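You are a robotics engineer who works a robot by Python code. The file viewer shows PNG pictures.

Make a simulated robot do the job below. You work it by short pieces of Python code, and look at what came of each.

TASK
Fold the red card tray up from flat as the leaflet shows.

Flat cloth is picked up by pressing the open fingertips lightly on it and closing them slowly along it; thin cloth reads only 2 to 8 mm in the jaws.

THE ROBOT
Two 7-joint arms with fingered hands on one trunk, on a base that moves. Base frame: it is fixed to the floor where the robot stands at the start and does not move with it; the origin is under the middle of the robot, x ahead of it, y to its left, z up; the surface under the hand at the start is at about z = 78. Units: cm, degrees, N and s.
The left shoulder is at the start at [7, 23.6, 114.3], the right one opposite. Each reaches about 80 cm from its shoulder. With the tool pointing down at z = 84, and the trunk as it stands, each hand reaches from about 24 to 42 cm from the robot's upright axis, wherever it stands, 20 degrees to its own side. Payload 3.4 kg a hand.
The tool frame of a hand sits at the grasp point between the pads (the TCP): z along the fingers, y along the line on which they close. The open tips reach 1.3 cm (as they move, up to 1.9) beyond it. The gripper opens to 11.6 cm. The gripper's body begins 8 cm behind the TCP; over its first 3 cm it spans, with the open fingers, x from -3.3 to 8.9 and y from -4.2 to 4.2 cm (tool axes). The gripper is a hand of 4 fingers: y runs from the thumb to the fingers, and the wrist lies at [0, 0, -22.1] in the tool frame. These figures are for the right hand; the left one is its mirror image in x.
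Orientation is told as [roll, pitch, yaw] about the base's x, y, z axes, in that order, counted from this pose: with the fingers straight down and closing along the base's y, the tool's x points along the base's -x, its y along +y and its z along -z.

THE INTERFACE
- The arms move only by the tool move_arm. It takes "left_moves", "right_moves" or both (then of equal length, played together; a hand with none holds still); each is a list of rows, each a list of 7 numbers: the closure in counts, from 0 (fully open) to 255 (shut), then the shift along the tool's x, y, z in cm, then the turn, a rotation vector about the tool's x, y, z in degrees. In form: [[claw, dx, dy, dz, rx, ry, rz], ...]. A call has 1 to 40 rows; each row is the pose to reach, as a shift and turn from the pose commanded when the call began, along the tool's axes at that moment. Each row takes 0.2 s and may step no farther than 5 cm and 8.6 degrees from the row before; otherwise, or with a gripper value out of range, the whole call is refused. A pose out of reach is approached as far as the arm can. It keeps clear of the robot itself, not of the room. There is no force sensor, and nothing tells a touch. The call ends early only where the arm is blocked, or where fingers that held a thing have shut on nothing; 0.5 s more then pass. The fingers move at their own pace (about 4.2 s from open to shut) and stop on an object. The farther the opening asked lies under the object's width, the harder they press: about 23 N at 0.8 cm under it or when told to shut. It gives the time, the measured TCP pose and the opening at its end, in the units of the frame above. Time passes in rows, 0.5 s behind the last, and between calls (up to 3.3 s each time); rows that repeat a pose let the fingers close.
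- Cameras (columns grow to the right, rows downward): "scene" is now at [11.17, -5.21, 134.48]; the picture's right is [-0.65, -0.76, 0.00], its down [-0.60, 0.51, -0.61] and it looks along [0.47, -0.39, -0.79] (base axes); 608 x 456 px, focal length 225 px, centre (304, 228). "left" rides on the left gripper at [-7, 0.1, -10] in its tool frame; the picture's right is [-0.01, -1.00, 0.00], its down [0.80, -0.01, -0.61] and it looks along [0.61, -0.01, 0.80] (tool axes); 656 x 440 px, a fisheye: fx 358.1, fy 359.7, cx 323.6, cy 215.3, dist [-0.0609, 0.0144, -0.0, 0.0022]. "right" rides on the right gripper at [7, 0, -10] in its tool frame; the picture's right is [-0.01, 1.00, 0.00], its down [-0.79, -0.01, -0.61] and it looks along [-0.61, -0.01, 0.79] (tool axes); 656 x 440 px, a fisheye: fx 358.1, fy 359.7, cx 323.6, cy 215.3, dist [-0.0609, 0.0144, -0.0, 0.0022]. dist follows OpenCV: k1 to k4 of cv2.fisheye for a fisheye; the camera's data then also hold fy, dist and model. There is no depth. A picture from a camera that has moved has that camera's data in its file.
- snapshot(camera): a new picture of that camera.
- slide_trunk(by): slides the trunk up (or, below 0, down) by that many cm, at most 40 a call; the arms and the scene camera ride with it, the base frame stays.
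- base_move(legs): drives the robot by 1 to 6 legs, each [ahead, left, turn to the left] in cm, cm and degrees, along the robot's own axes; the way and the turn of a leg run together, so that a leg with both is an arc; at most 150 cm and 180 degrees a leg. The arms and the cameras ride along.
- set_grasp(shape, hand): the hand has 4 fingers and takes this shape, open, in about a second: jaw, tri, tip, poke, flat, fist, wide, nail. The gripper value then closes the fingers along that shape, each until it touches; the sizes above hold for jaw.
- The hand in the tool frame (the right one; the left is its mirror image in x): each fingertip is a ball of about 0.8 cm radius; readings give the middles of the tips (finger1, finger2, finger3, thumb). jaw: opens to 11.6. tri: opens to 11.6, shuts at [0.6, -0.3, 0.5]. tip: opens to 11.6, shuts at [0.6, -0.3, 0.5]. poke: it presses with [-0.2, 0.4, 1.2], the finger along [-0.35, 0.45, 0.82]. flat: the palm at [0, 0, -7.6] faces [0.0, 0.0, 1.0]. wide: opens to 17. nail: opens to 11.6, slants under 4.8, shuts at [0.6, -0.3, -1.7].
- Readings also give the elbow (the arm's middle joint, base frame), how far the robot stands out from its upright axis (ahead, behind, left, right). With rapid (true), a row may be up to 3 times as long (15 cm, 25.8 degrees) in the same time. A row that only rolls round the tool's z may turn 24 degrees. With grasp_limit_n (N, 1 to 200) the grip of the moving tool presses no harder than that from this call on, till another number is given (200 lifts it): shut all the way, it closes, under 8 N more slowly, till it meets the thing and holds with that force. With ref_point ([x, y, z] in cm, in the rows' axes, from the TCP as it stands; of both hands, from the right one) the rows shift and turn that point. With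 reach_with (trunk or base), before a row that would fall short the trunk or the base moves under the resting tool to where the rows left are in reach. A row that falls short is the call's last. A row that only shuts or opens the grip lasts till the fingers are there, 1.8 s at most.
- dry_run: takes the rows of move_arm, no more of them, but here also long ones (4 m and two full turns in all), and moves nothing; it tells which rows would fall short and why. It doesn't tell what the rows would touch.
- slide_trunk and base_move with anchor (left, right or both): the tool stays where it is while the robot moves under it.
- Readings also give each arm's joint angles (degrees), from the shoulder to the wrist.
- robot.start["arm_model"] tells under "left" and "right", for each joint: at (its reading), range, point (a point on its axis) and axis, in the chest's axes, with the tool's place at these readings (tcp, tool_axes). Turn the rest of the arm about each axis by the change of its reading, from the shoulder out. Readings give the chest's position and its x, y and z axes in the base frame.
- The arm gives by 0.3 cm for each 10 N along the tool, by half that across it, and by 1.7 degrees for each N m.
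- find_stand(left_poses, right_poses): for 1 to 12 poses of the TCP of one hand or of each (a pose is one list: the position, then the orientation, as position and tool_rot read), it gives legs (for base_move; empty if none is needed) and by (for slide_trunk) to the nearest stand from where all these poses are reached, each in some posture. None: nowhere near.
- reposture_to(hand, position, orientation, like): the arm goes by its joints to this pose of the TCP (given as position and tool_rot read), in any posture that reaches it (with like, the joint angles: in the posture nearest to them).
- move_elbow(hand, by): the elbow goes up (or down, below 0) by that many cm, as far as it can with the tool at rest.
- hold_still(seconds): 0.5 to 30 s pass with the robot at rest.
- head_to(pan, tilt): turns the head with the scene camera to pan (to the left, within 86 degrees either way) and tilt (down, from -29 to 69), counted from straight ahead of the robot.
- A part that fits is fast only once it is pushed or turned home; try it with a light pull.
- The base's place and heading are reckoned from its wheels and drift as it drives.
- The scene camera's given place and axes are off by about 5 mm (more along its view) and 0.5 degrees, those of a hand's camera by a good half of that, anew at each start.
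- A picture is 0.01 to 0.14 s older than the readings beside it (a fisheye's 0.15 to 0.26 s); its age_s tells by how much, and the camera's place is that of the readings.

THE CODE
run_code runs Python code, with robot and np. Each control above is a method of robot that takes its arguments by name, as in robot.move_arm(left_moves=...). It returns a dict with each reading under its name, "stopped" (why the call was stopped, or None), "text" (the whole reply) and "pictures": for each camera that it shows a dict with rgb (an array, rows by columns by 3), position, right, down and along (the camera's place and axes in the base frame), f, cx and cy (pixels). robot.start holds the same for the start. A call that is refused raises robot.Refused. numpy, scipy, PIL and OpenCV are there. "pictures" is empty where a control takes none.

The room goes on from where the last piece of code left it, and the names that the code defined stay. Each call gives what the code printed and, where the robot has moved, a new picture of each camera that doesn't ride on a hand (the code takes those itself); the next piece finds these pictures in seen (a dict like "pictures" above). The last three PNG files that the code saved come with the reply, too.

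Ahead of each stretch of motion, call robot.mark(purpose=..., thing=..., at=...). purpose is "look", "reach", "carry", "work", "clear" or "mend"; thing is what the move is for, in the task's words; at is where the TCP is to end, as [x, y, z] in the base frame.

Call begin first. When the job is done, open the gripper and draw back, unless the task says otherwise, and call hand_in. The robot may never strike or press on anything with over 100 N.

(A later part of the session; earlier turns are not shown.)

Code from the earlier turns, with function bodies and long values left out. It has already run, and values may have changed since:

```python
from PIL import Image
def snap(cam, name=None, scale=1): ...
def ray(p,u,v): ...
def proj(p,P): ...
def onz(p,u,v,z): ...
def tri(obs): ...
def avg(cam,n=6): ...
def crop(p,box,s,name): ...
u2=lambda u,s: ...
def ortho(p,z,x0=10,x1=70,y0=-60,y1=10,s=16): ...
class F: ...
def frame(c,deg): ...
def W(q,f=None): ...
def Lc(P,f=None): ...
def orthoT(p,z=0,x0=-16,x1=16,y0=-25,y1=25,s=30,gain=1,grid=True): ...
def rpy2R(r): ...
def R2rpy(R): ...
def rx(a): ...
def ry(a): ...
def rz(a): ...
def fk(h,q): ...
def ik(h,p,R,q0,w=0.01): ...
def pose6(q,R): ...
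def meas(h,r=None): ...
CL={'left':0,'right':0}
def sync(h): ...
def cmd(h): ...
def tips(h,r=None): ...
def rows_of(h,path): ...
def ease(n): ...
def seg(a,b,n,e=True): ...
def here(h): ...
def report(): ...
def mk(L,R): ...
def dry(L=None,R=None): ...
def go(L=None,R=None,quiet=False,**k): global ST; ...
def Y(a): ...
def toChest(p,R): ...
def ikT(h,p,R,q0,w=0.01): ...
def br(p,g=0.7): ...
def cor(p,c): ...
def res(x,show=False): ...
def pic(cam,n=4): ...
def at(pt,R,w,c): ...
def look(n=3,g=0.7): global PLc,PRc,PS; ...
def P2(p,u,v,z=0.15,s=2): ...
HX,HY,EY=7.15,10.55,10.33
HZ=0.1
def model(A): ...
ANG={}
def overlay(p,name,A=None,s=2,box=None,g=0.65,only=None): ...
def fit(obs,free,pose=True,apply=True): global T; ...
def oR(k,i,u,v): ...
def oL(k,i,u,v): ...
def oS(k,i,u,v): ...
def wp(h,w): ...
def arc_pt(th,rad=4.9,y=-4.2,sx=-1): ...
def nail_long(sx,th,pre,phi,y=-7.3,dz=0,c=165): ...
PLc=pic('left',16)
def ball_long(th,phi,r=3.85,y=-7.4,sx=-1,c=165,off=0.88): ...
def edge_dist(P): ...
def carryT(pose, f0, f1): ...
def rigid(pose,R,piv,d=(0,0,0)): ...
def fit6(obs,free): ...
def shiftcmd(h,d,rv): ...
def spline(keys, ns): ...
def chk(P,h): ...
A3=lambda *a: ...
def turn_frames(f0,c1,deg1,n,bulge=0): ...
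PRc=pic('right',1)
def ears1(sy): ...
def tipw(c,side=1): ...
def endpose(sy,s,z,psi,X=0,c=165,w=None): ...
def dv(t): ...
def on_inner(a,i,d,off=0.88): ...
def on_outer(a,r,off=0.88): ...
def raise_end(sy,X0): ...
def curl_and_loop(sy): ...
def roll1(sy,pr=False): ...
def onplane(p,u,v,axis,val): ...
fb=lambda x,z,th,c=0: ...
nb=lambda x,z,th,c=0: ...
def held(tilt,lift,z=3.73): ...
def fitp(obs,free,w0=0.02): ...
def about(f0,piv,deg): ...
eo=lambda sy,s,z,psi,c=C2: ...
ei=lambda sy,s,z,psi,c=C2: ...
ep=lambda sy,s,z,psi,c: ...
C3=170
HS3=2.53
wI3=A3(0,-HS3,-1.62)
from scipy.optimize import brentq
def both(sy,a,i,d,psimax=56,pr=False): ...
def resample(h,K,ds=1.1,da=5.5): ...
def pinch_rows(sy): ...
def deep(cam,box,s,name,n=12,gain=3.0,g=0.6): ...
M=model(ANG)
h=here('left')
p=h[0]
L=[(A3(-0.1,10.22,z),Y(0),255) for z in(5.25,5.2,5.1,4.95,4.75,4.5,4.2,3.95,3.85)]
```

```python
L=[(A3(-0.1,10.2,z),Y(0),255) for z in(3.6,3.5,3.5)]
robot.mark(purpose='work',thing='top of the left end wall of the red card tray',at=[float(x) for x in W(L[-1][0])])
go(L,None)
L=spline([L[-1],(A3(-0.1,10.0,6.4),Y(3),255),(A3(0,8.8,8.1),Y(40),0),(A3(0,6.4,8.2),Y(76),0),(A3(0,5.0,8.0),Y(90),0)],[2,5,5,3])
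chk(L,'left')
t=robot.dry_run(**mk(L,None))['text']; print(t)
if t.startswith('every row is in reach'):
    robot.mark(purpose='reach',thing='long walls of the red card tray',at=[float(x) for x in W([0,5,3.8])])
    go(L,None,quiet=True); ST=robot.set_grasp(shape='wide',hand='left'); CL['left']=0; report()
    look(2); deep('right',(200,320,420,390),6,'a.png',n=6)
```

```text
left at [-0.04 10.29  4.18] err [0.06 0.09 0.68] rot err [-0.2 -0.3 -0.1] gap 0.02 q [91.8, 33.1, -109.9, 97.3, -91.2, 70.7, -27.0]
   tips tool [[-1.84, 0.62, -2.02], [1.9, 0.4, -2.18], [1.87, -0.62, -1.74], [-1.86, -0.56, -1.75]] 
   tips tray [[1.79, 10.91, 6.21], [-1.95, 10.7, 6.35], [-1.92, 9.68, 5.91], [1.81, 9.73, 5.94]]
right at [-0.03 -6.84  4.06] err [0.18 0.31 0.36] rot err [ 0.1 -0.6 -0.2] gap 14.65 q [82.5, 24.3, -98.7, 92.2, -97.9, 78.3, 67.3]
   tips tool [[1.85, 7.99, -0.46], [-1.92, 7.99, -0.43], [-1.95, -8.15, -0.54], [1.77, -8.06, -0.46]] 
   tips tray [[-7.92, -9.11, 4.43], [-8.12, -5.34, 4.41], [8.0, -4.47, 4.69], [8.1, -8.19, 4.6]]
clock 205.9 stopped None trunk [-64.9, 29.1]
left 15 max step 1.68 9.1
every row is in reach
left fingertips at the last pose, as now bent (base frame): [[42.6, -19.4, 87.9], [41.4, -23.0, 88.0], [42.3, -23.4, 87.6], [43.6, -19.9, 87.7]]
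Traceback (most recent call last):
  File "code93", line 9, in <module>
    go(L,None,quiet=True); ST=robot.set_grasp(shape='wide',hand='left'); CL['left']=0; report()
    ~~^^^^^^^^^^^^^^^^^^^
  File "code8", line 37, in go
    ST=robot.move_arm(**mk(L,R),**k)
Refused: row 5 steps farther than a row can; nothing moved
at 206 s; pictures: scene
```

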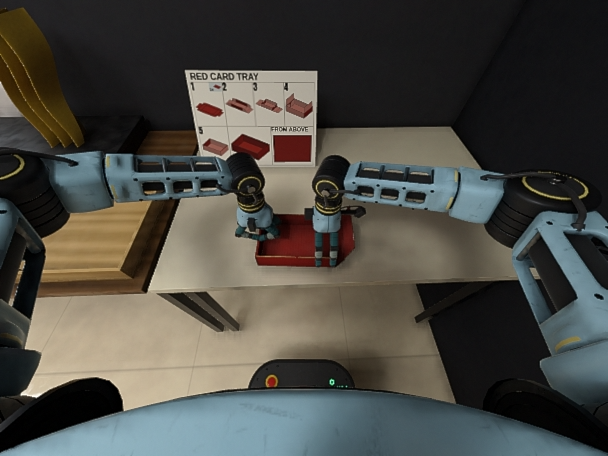

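```python
L=spline([here('left'),(A3(-0.1,10.0,6.4),Y(4),255),(A3(0,8.8,8.1),Y(44),0),(A3(0,6.4,8.2),Y(78),0),(A3(0,5.0,8.0),Y(90),0)],[2,6,5,3])
chk(L,'left')
robot.mark(purpose='reach',thing='long walls of the red card tray',at=[float(x) for x in W([0,5,3.8])])
go(L,None,quiet=True); ST=robot.set_grasp(shape='wide',hand='left'); CL['left']=0; report()
look(2); deep('right',(200,320,420,390),6,'a.png',n=6)
```

```text
left 16 max step 1.7 8.0
left at [0.09 5.12 7.89] err [ 0.09  0.12 -0.11] rot err [-0.2  0.2 -0.3] gap 16.69 q [95.8, 25.3, -107.1, 94.6, -85.7, 74.9, 66.7]
   tips tool [[-1.92, 9.48, -1.33], [1.91, 9.46, -1.28], [1.92, -9.15, -1.12], [-1.87, -9.17, -1.21]] 
   tips tray [[-9.38, 7.1, 9.25], [-9.38, 3.27, 9.21], [9.23, 3.16, 8.98], [9.27, 6.95, 9.06]]
right at [ 0.   -6.83  4.03] err [0.22 0.33 0.33] rot err [ 0.2 -0.6  0.1] gap 14.59 q [82.9, 24.5, -98.5, 92.9, -97.7, 78.6, 67.6]
   tips tool [[1.83, 8.09, -0.5], [-1.92, 7.99, -0.43], [-1.95, -8.15, -0.54], [1.98, -8.03, -0.52]] 
   tips tray [[-7.97, -9.12, 4.44], [-8.09, -5.37, 4.38], [8.02, -4.41, 4.66], [8.13, -8.34, 4.63]]
clock 210.4 stopped None trunk [-64.9, 29.1]
frame noise 2.16
at 210 s; pictures: scene, l.png, s.png, a.png
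```

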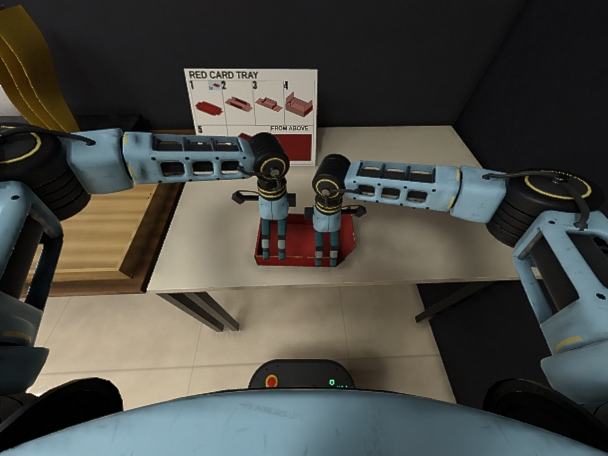

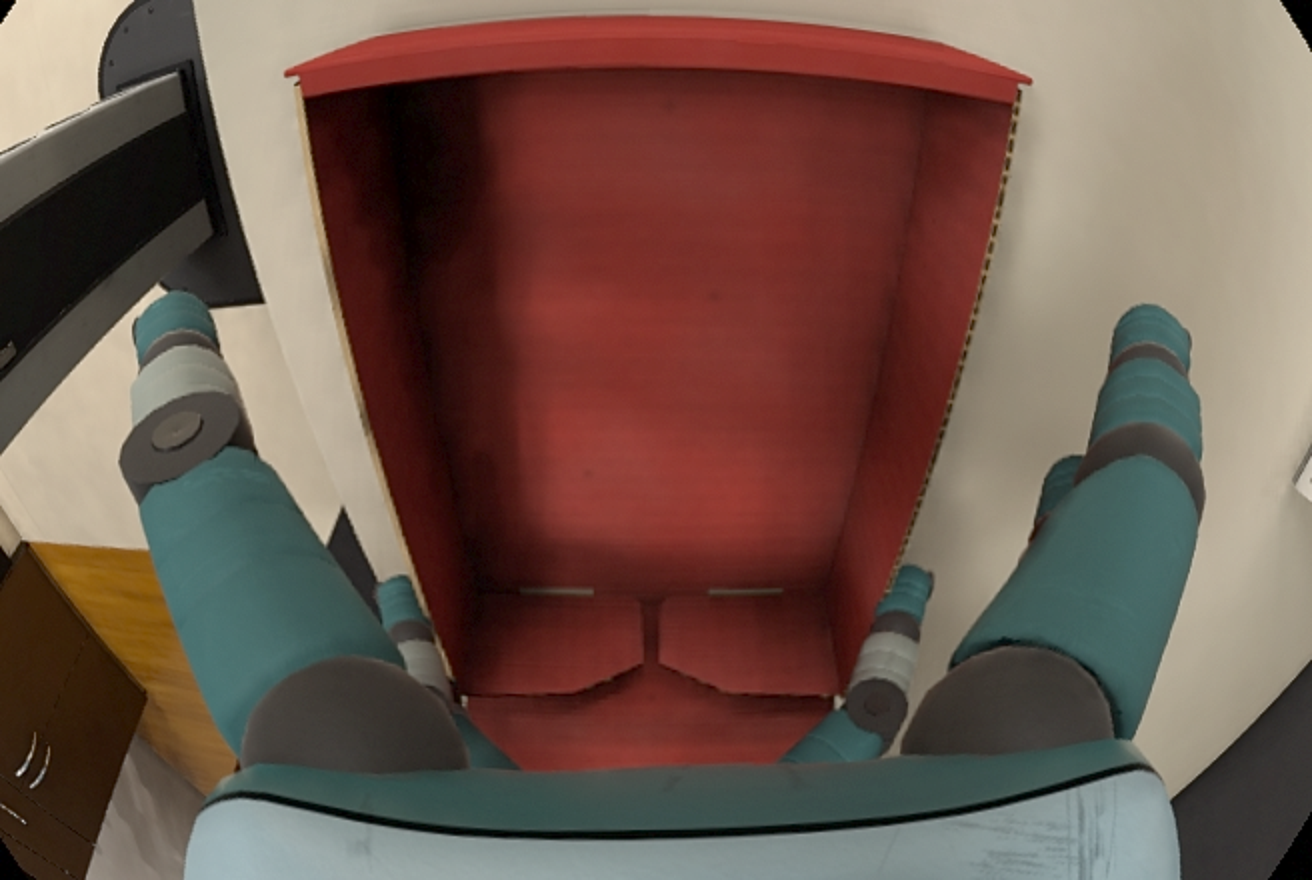

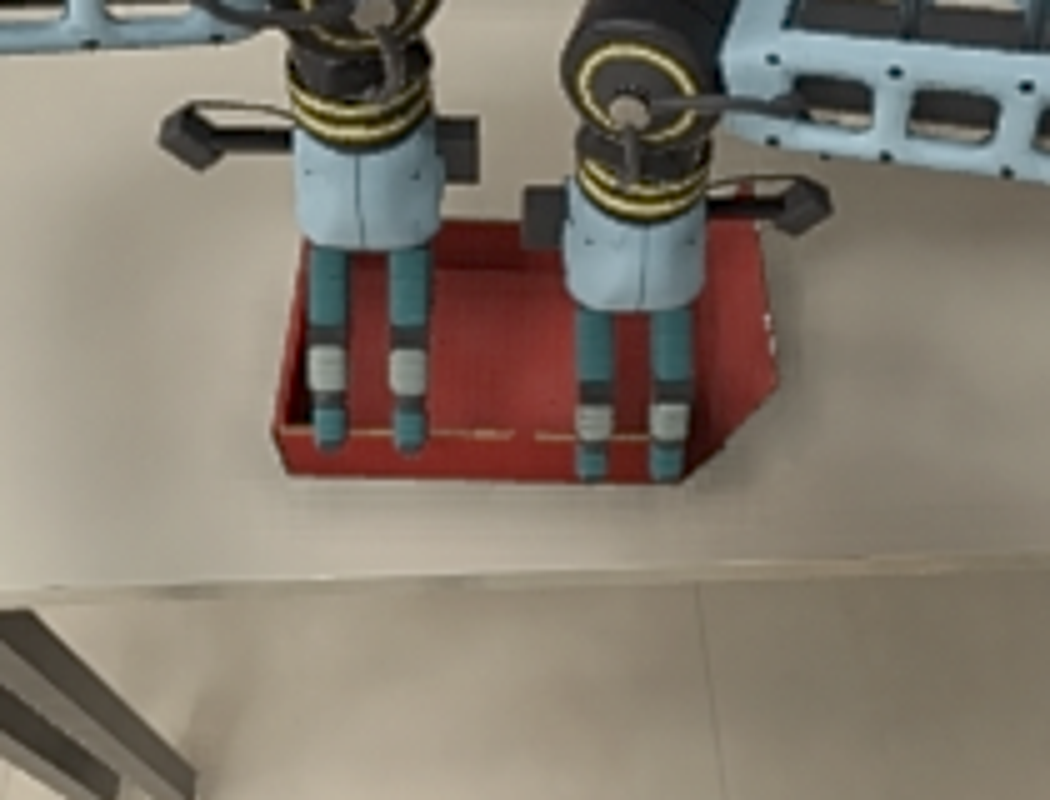

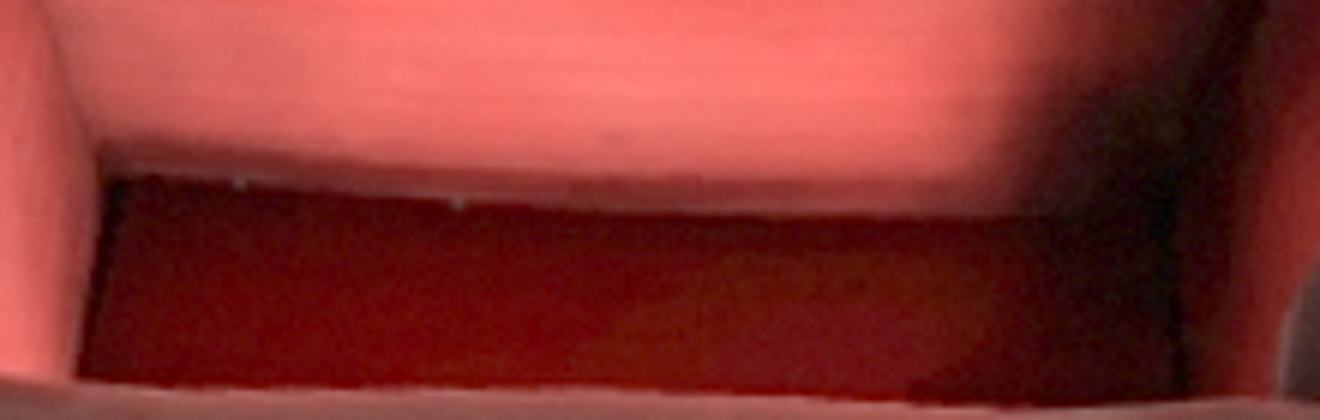

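```python
fit([oL('snR','c',557,592),oL('sfR','c',746,592),oL('wn',1,297,84),oL('wf',1,1019,88),oL('wn',2,464,698),oL('wf',2,838,696),oR('wf',2,187,259),oR('wn',2,1069,292),oS('floor',3,287,474),oS('floor',(2,3),560,481)],['wn','wf'])
YL=4.6
L=seg(here('left'),(A3(0,YL,3.6),Y(90),0),5)+[(A3(0,YL,z),Y(90),70) for z in(3.6,3.7,3.85,4.0,4.1,4.1,4.05,3.9,3.7,3.55,3.55,3.55,3.55)]
hR=here('right')
R=[hR]*11+[(hR[0]+A3(0,0,.2),hR[1],0),(hR[0]+A3(0,0,.5),hR[1],0)]
R+=seg(R[-1],(A3(0,-7.4,9.0),Y(93),0),5)
chk(L,'left');chk(R,'right')
t=robot.dry_run(**mk(L,R))['text']; print(t)
if t.startswith('every row is in reach'):
    robot.mark(purpose='work',thing='long walls of the red card tray, held upright',at=[float(x) for x in W(L[-1][0])])
    go(L,R,quiet=True,grasp_limit_n=8); ST=robot.set_grasp(shape='nail',hand='right'); CL['right']=0; report()
    look(2)
```

```text
pose [ 0.22  0.05 -0.52] {'wn': 90.2, 'wf': 93.4} res [-0.3 -1.4 -0.  -1.  -0.5 -3.1 -1.   0.  -4.  -1.2  0.5  0.3 -0.6 -3.9
 -1.1 -0.7  0.1 -0.5 -0.4]
left 18 max step 1.1 0.1
right 18 max step 1.19 0.2
every row is in reach
left fingertips at the last pose, as now bent (base frame): [[34.7, -16.4, 82.8], [33.2, -19.9, 82.8], [50.3, -27.2, 82.6], [51.8, -23.7, 82.7]]
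right fingertips at the last pose, as now bent (base frame): [[29.6, -31.9, 87.5], [31.0, -28.3, 87.4], [46.2, -33.8, 87.6], [44.8, -37.4, 87.5]]
left at [0.11 4.57 3.98] err [ 0.11 -0.03  0.43] rot err [-0.3  0.1 -0.2] gap 14.64 q [91.2, 22.6, -109.7, 90.8, -89.0, 70.4, 65.9]
   tips tool [[-1.86, 8.43, -0.58], [1.83, 8.21, -0.65], [1.85, -7.9, -0.39], [-1.9, -8.11, -0.44]] 
   tips tray [[-8.32, 6.46, 4.56], [-8.11, 2.77, 4.65], [8.0, 2.7, 4.37], [8.22, 6.45, 4.4]]
right at [ 0.   -7.25  8.84] err [ 0.    0.15 -0.16] rot err [ 0.1 -0.3  0.3] gap 11.56 q [86.7, 25.8, -95.4, 94.6, -93.8, 83.3, 67.4]
   tips tool [[1.89, 6.74, 0.42], [-1.94, 6.69, 0.38], [-1.87, -6.69, 0.4], [1.89, -6.6, 0.53]] 
   tips tray [[-6.61, -9.53, 8.38], [-6.79, -5.7, 8.43], [6.58, -4.99, 8.48], [6.71, -8.75, 8.34]]
clock 216.8 stopped None trunk [-64.9, 29.1]
at 217 s; pictures: scene, r.png, l.png, s.png
```

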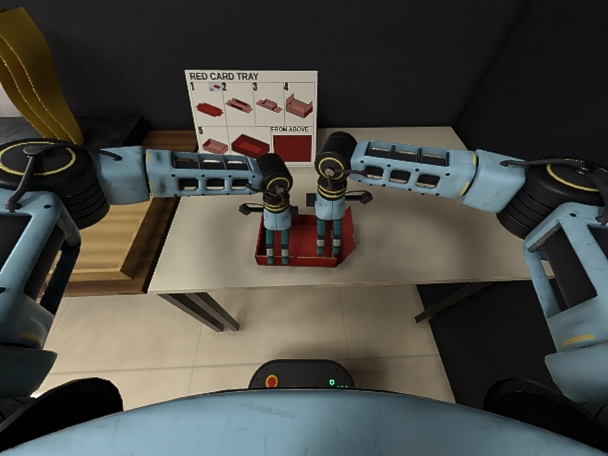

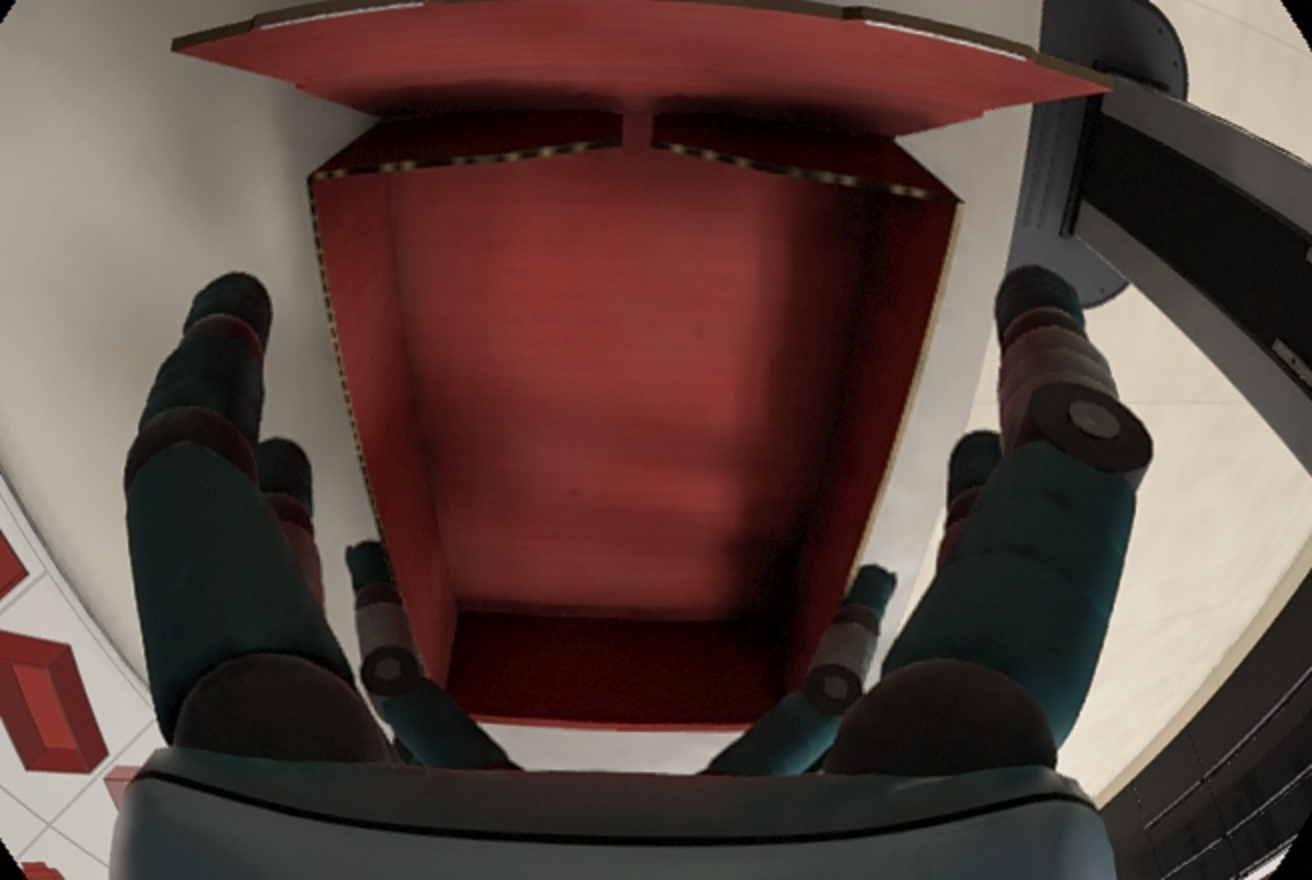

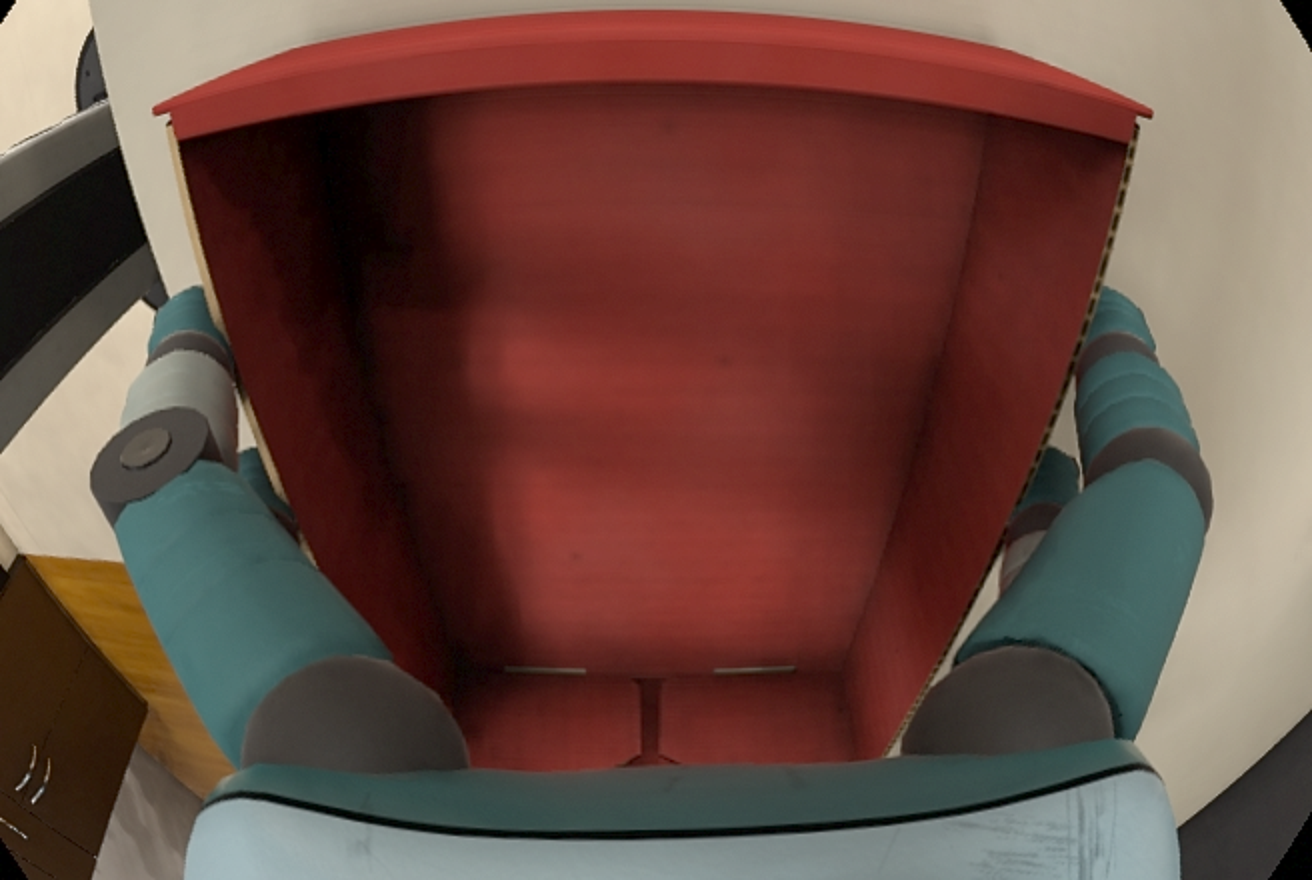

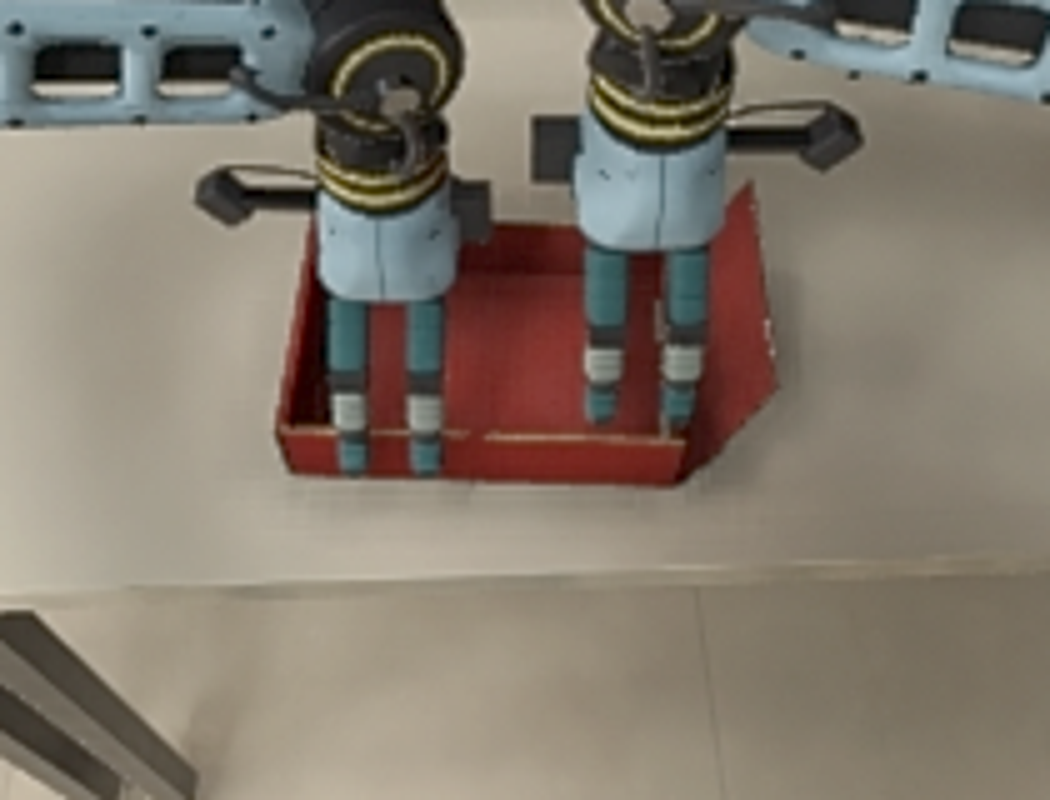

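```python
ANG.update(oR=73,iR=3,wn=92,wf=92)
fit([oL('snR','c',545,670),oL('sfR','c',755,670),oL('wn',1,170,125),oL('wf',1,1137,125),oR('wf',2,311,180),oR('wn',2,961,203),oR('iR',1,173,49),oR('iR',2,1112,90),oR('oR',1,294,86),oR('oR',2,984,116),
     oS('floor',3,290,475),oS('floor',2,678,485),oS('iR',1,751,181),oS('iR',2,778,386)],['wn','wf','oR','iR'])
def both(sy,a,i,d,psimax=56,pr=False,clr=0.0):
    I=on_inner(a,i,d); n=dv(a-90)
    f=lambda psi:(I+2*HS3*dv(-psi)-[0,HZ])@n-0.88-clr
    psi=psimax if f(psimax)>0 else (brentq(f,90-a,psimax) if f(90-a)>0 else 90-a)
    if pr: print(a,i,'I',I.round(2),'O',(I+2*HS3*dv(-psi)).round(2),'psi',round(psi,1))
    return endpose(sy,I[0],I[1],psi,c=C3,w=wI3)
HS3=2.58; wI3=A3(0,-HS3,-1.62); wO3=A3(0,HS3,-1.62)
e3=lambda s,z,psi: endpose(-1,s,z,psi,c=C3,w=wI3)
R=spline([here('right'),(A3(0,-8.6,13.0),Y(103),C3),(A3(0,-14.5,13.2),rx(14)@Y(138),C3),at([0,-HY-5.8,12.2],rx(38)@Y(170),wI3,C3),e3(5.7,9.5,50)],[3,6,6,4])
R+=[e3(4.6,9.3,51)]+[both(-1,a,i,d,52,True,0.3) for a,i,d in[(75,3,4.15),(82,4,4.15),(89,7,4.1),(91,17,4.05),(91,28,3.95),(91,38,3.9)]]
chk(R,'right')
t=robot.dry_run(**mk(None,R))['text']; print(t)
```

```text
pose [ 0.01 -0.08 -0.23] {'wn': 91.4, 'wf': 90.9, 'oR': 69.5, 'iR': 3.1} res [-0.9 -0.1 -0.8 -0.3 -0.4 -1.8 -1.1  0.2 -2.3 -2.8 -0.  -0.8  0.  -0.3
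 -0.9  0.1  2.7  0.2 -2.7 -0.1  0.1 -0.2 -0.7  0.3 -0.4 -0.9 -1.2 -0.2]
75 3 I [3.19 9.49] O [6.36 5.42] psi 52
82 4 I [1.94 9.83] O [5.12 5.76] psi 52
89 7 I [0.52 9.97] O [3.69 5.9 ] psi 52
91 17 I [-0.59  9.92] O [2.59 5.85] psi 52
91 28 I [-1.37  9.66] O [1.81 5.6 ] psi 52
91 38 I [-2.03  9.35] O [1.14 5.29] psi 52
right 26 max step 1.68 7.2
every row is in reach
right fingertips at the last pose, as now bent (base frame): [[37.5, -38.5, 78.8], [34.0, -37.0, 78.8], [37.2, -29.4, 89.3], [40.7, -30.9, 89.2]]
at 217 s; pictures: scene
```

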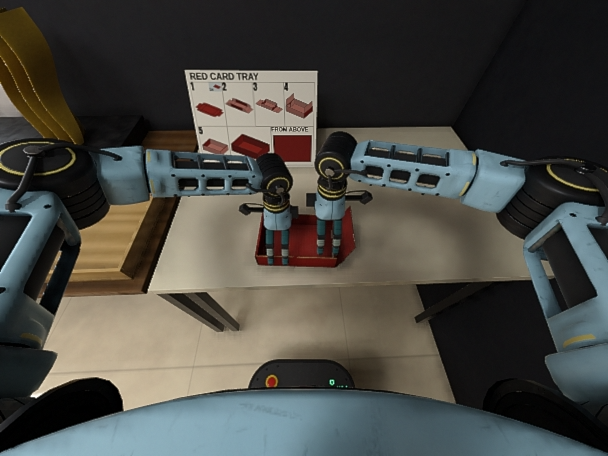

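```python
E=on_inner(ANG['oR'],ANG['iR'],5.3,0); B=A3(0,HZ); dm=[]
for k,p in enumerate(R[:19]):
    dd=9
    for c in(max(0,12*(k-1)),12*(k+2)):
      for sx in(-1.9,1.9):
        for sd in(1,-1):
            w=tipw(min(c,170),sd)+[sx,0,0.4*(c<80)]; q=p[0]+p[1]@w; q=A3(-q[1]-HY,q[2]); u=np.clip((q-B)@(E-B)/((E-B)@(E-B)),0,1); dd=min(dd,np.linalg.norm(q-B-u*(E-B)))
    dm.append(round(float(dd),1))
print(dm)
if min(dm)>1.1:
    robot.mark(purpose='work',thing='right inner wall of the red card tray',at=[float(x) for x in W(R[-1][0])])
    go(None,R,grasp_limit_n=200); look(2); ANG.update(oR=91,iR=38); overlay(PRc,'r.png',only='oi')
```

```text
[3.4, 3.2, 2.8, 2.0, 1.4, 2.0, 1.5, 1.9, 3.0, 3.4, 3.2, 3.0, 2.8, 2.7, 2.6, 2.3, 2.1, 2.3, 2.3]
left at [-0.    4.6   3.79] err [ 0.02 -0.09  0.24] rot err [-0.2  0.1 -0.1] gap 14.79 q [91.4, 22.7, -109.6, 90.8, -88.8, 70.7, 65.8]
   tips tool [[-1.86, 8.43, -0.58], [1.83, 8.21, -0.65], [1.85, -7.9, -0.39], [-1.9, -8.11, -0.44]] 
   tips tray [[-8.43, 6.43, 4.38], [-8.2, 2.74, 4.46], [7.91, 2.77, 4.17], [8.1, 6.52, 4.21]]
right at [ 0.03 -8.87  6.31] err [ 0.03 -0.04 -0.01] rot err [-0.   0.1  0.2] gap 3.85 q [61.1, 53.7, -82.1, 98.6, -61.0, 45.4, -67.7]
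   tips tool [[1.87, 2.62, -1.59], [-1.89, 2.59, -1.61], [-1.9, -2.59, -1.63], [1.93, -2.66, -1.64]] 
   tips tray [[1.9, -11.73, 5.22], [-1.86, -11.74, 5.26], [-1.87, -8.56, 9.36], [1.96, -8.52, 9.41]]
clock 222.6 stopped None trunk [-64.9, 29.1]
at 223 s; pictures: scene, l.png, s.png, r.png
```

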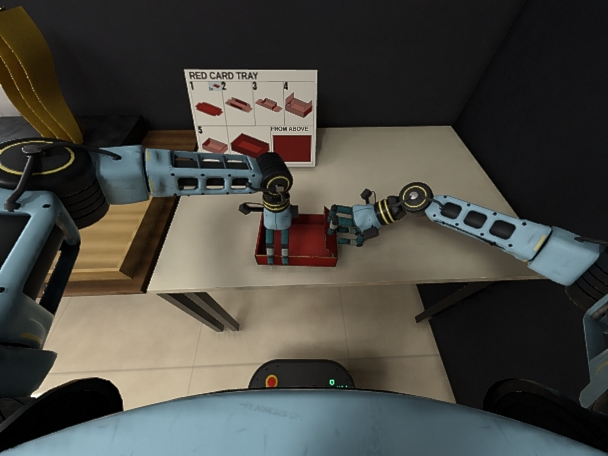

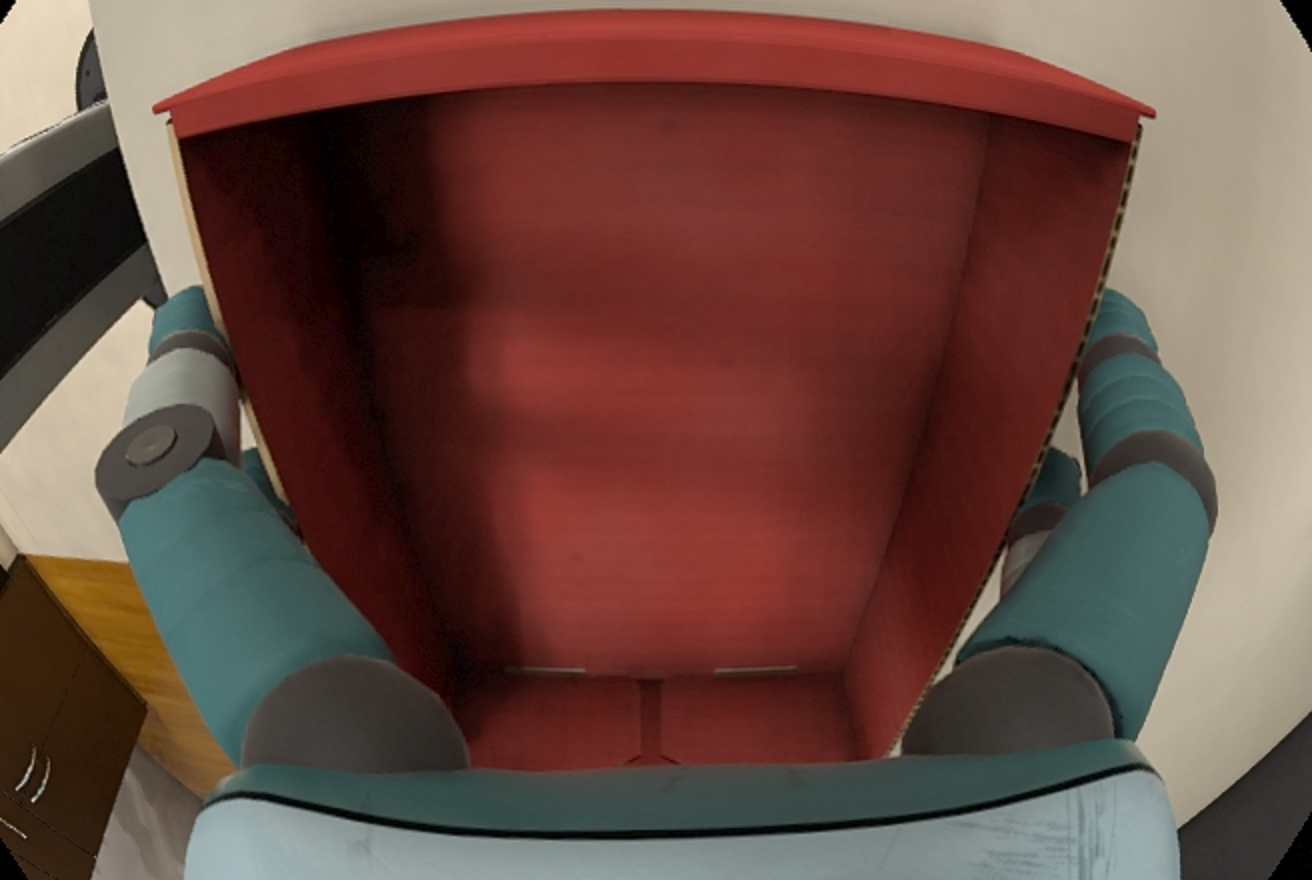

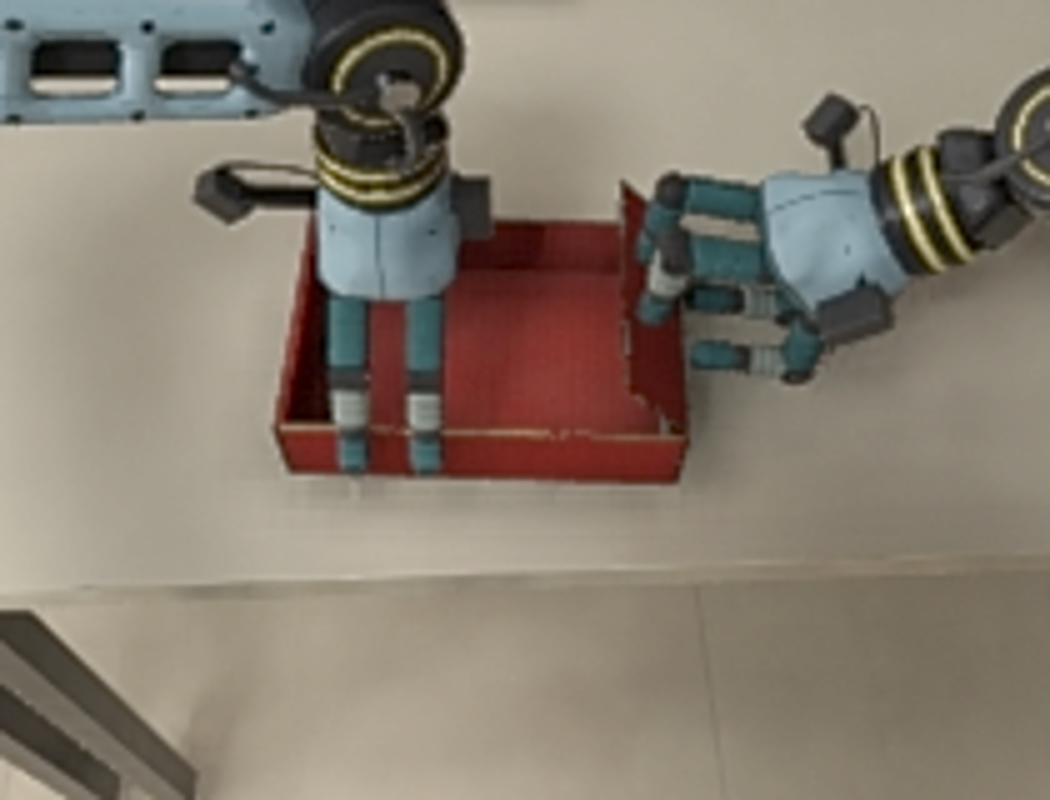

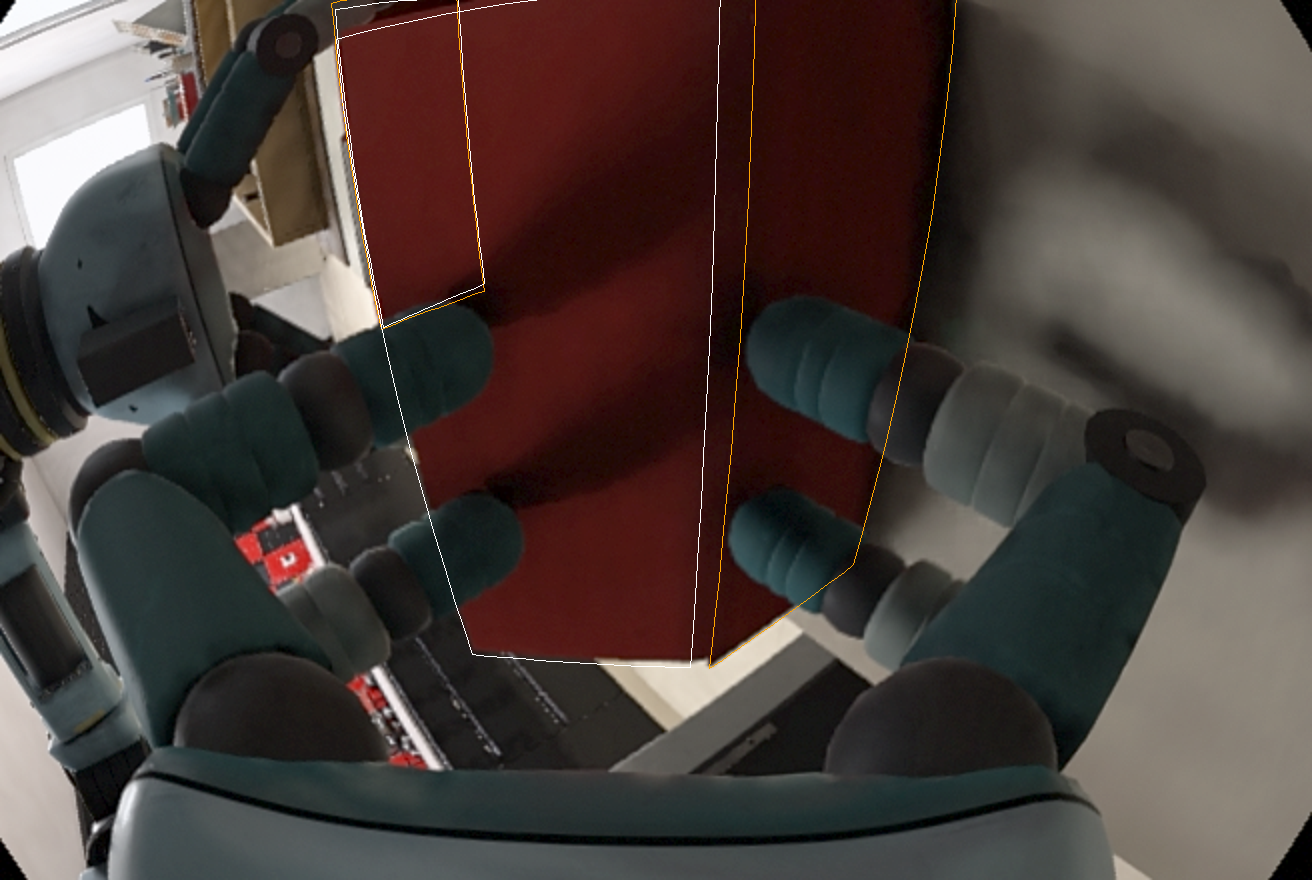

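```python
R=[both(-1,a,i,d,52,True,c) for a,i,d,c in[(90.5,49,3.8,.15),(90,60,3.7,.1),(90,71,3.6,.08),(90,83,3.55,.05),(89.5,95,3.5,.03),(89,106,3.5,0),(89,117,3.58,0),(89,127,3.7,0)]]
R=resample('right',R,0.8,5.0)+pinch_rows(-1)[:7]
h=R[-1]; R+=[(h[0]+A3(0,-dy,0.1),h[1],255) for dy in(0.05,0.1,0.13,0.15)]
chk(R,'right')
t=robot.dry_run(**mk(None,R))['text']; print(t)
if t.startswith('every row is in reach'):
    robot.mark(purpose='work',thing='right inner wall of the red card tray, tabs into the slots',at=[float(x) for x in W(R[-1][0])])
    go(None,R); look(2); ANG.update(oR=90,iR=180); deep('left',(215,305,435,385),6,'l.png',n=6,gain=2.0)
    crop(br(PRc,.55),(0,0,656,440),2,'r.png')
```

```text
90.5 49 I [-2.57  8.89] O [0.99 5.16] psi 46.4
90 60 I [-3.01  8.35] O [0.98 5.08] psi 39.3
90 71 I [-3.41  7.71] O [0.96 4.96] psi 32.2
90 83 I [-3.75  6.98] O [0.93 4.8 ] psi 25.0
89.5 95 I [-3.88  6.24] O [0.95 4.42] psi 20.7
89 106 I [-3.91  5.55] O [0.94 3.81] psi 19.7
89 117 I [-3.93  4.79] O [0.93 3.07] psi 19.4
89 127 I [-3.86  4.07] O [0.92 2.12] psi 22.2
right 21 max step 0.72 5.2
every row is in reach
right fingertips at the last pose, as now bent (base frame): [[37.3, -38.9, 79.5], [33.8, -37.4, 79.5], [35.9, -32.6, 79.7], [39.4, -34.1, 79.7]]
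left at [0.09 4.69 3.79] err [0.11 0.01 0.24] rot err [-0.2 -0.  -0.1] gap 15.01 q [91.4, 22.9, -109.7, 91.1, -89.0, 70.5, 66.0]
   tips tool [[-1.86, 8.43, -0.58], [1.83, 8.21, -0.65], [1.93, -8.1, -0.48], [-1.94, -8.14, -0.51]] 
   tips tray [[-8.35, 6.53, 4.36], [-8.12, 2.84, 4.45], [8.2, 2.78, 4.28], [8.22, 6.65, 4.29]]
right at [  0.03 -10.51  -0.16] err [ 0.03 -0.13 -0.18] rot err [-0.3 -0.1 -0. ] gap 1.02 q [81.1, 30.4, -103.9, 93.3, -98.3, 69.6, -23.0]
   tips tool [[1.95, 0.18, -2.21], [-1.89, 0.29, -1.99], [-1.88, -1.41, -1.99], [1.92, -1.55, -1.9]] 
   tips tray [[1.97, -10.8, 2.04], [-1.87, -10.89, 1.81], [-1.86, -9.2, 1.89], [1.94, -9.05, 1.81]]
clock 227.2 stopped None trunk [-64.9, 29.1]
frame noise 3.17
at 227 s; pictures: scene, s.png, l.png, r.png
```

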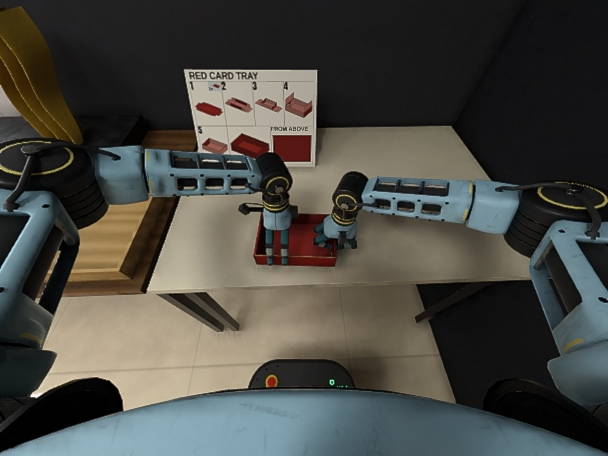

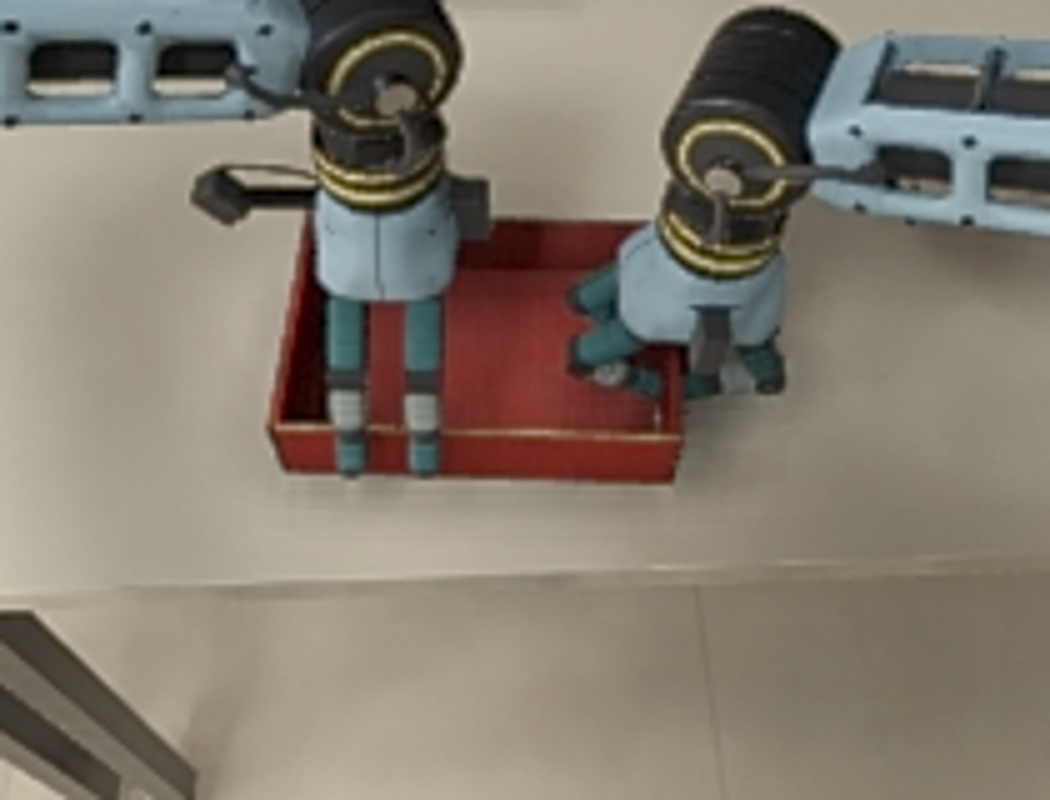

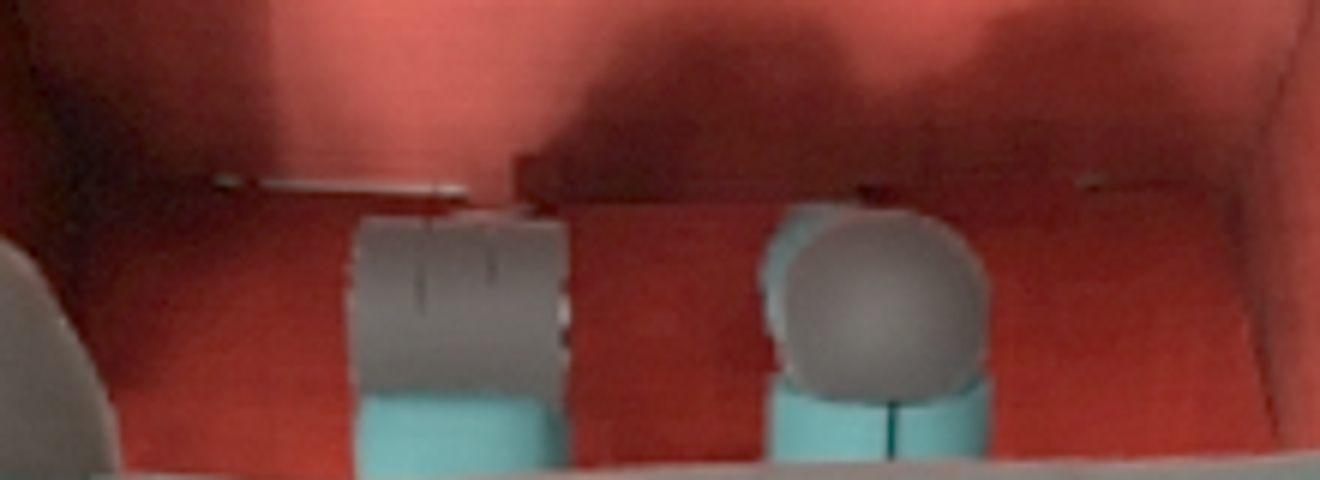

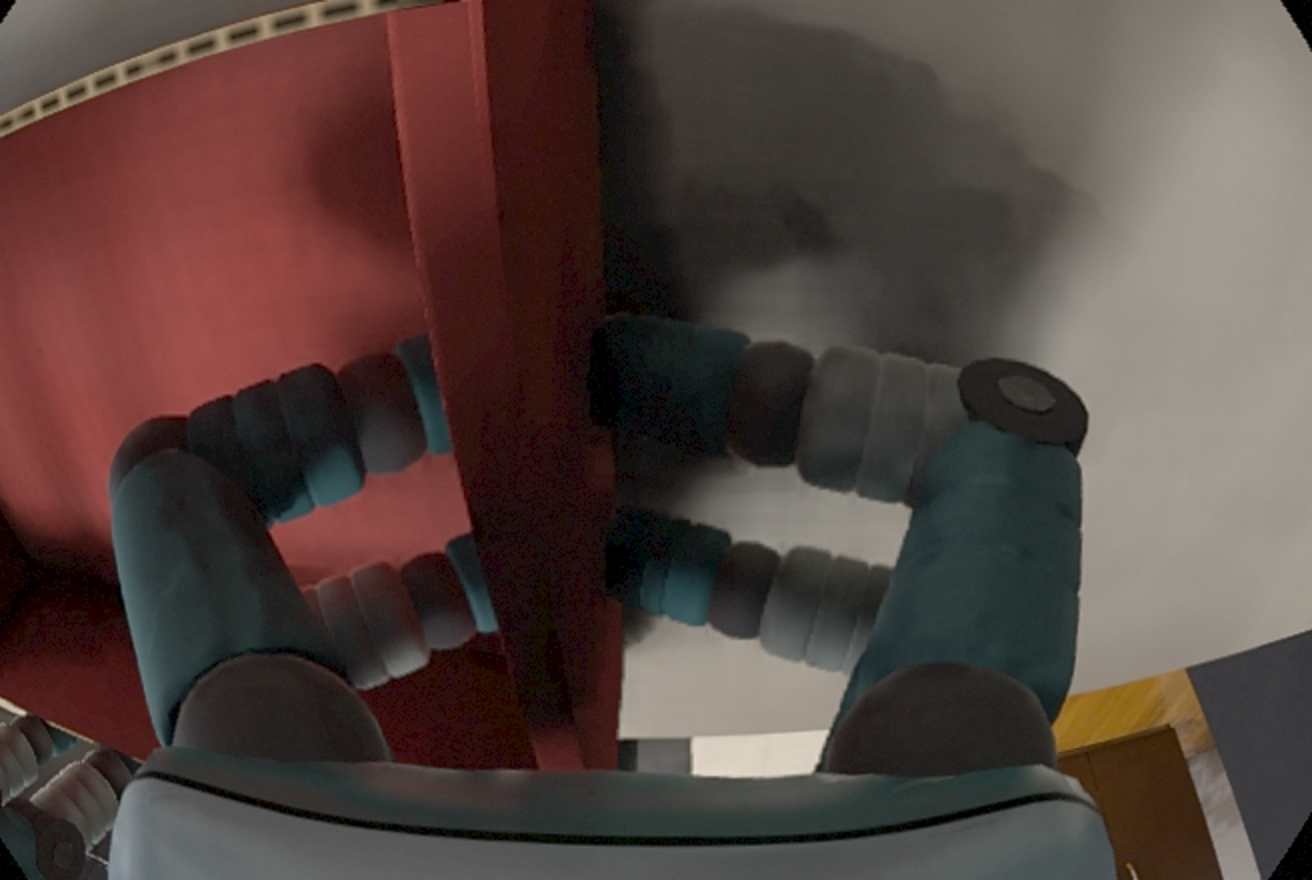

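```python
h=here('right'); p=h[0]
R=[(p+A3(0,0.05,-0.25),h[1],255),(p+A3(0,0.1,-0.5),h[1],255),(p+A3(0,0.1,-0.68),h[1],255)]
go(None,R); look(2); deep('left',(215,305,435,385),6,'l.png',n=6,gain=2.0)
```

```text
left at [0.16 4.75 3.69] err [0.19 0.07 0.14] rot err [-0.1 -0.1 -0.1] gap 14.89 q [91.4, 22.9, -109.8, 91.1, -89.2, 70.4, 66.1]
   tips tool [[-1.86, 8.43, -0.58], [1.83, 8.21, -0.65], [1.93, -8.1, -0.48], [-1.93, -8.11, -0.45]] 
   tips tray [[-8.28, 6.59, 4.25], [-8.05, 2.9, 4.33], [8.27, 2.85, 4.19], [8.26, 6.71, 4.15]]
right at [  0.09 -10.43  -0.4 ] err [ 0.09 -0.14  0.26] rot err [-0.  -0.1 -0.2] gap 1.05 q [80.7, 30.3, -103.9, 93.1, -98.5, 69.2, -23.0]
   tips tool [[1.88, 0.17, -2.25], [-1.85, 0.18, -2.07], [-1.88, -1.41, -1.99], [1.92, -1.55, -1.9]] 
   tips tray [[1.97, -10.73, 1.84], [-1.76, -10.71, 1.65], [-1.79, -9.12, 1.66], [2.01, -8.99, 1.58]]
clock 228.4 stopped None trunk [-64.9, 29.1]
frame noise 1.9
at 228 s; pictures: scene, r.png, s.png, l.png
```

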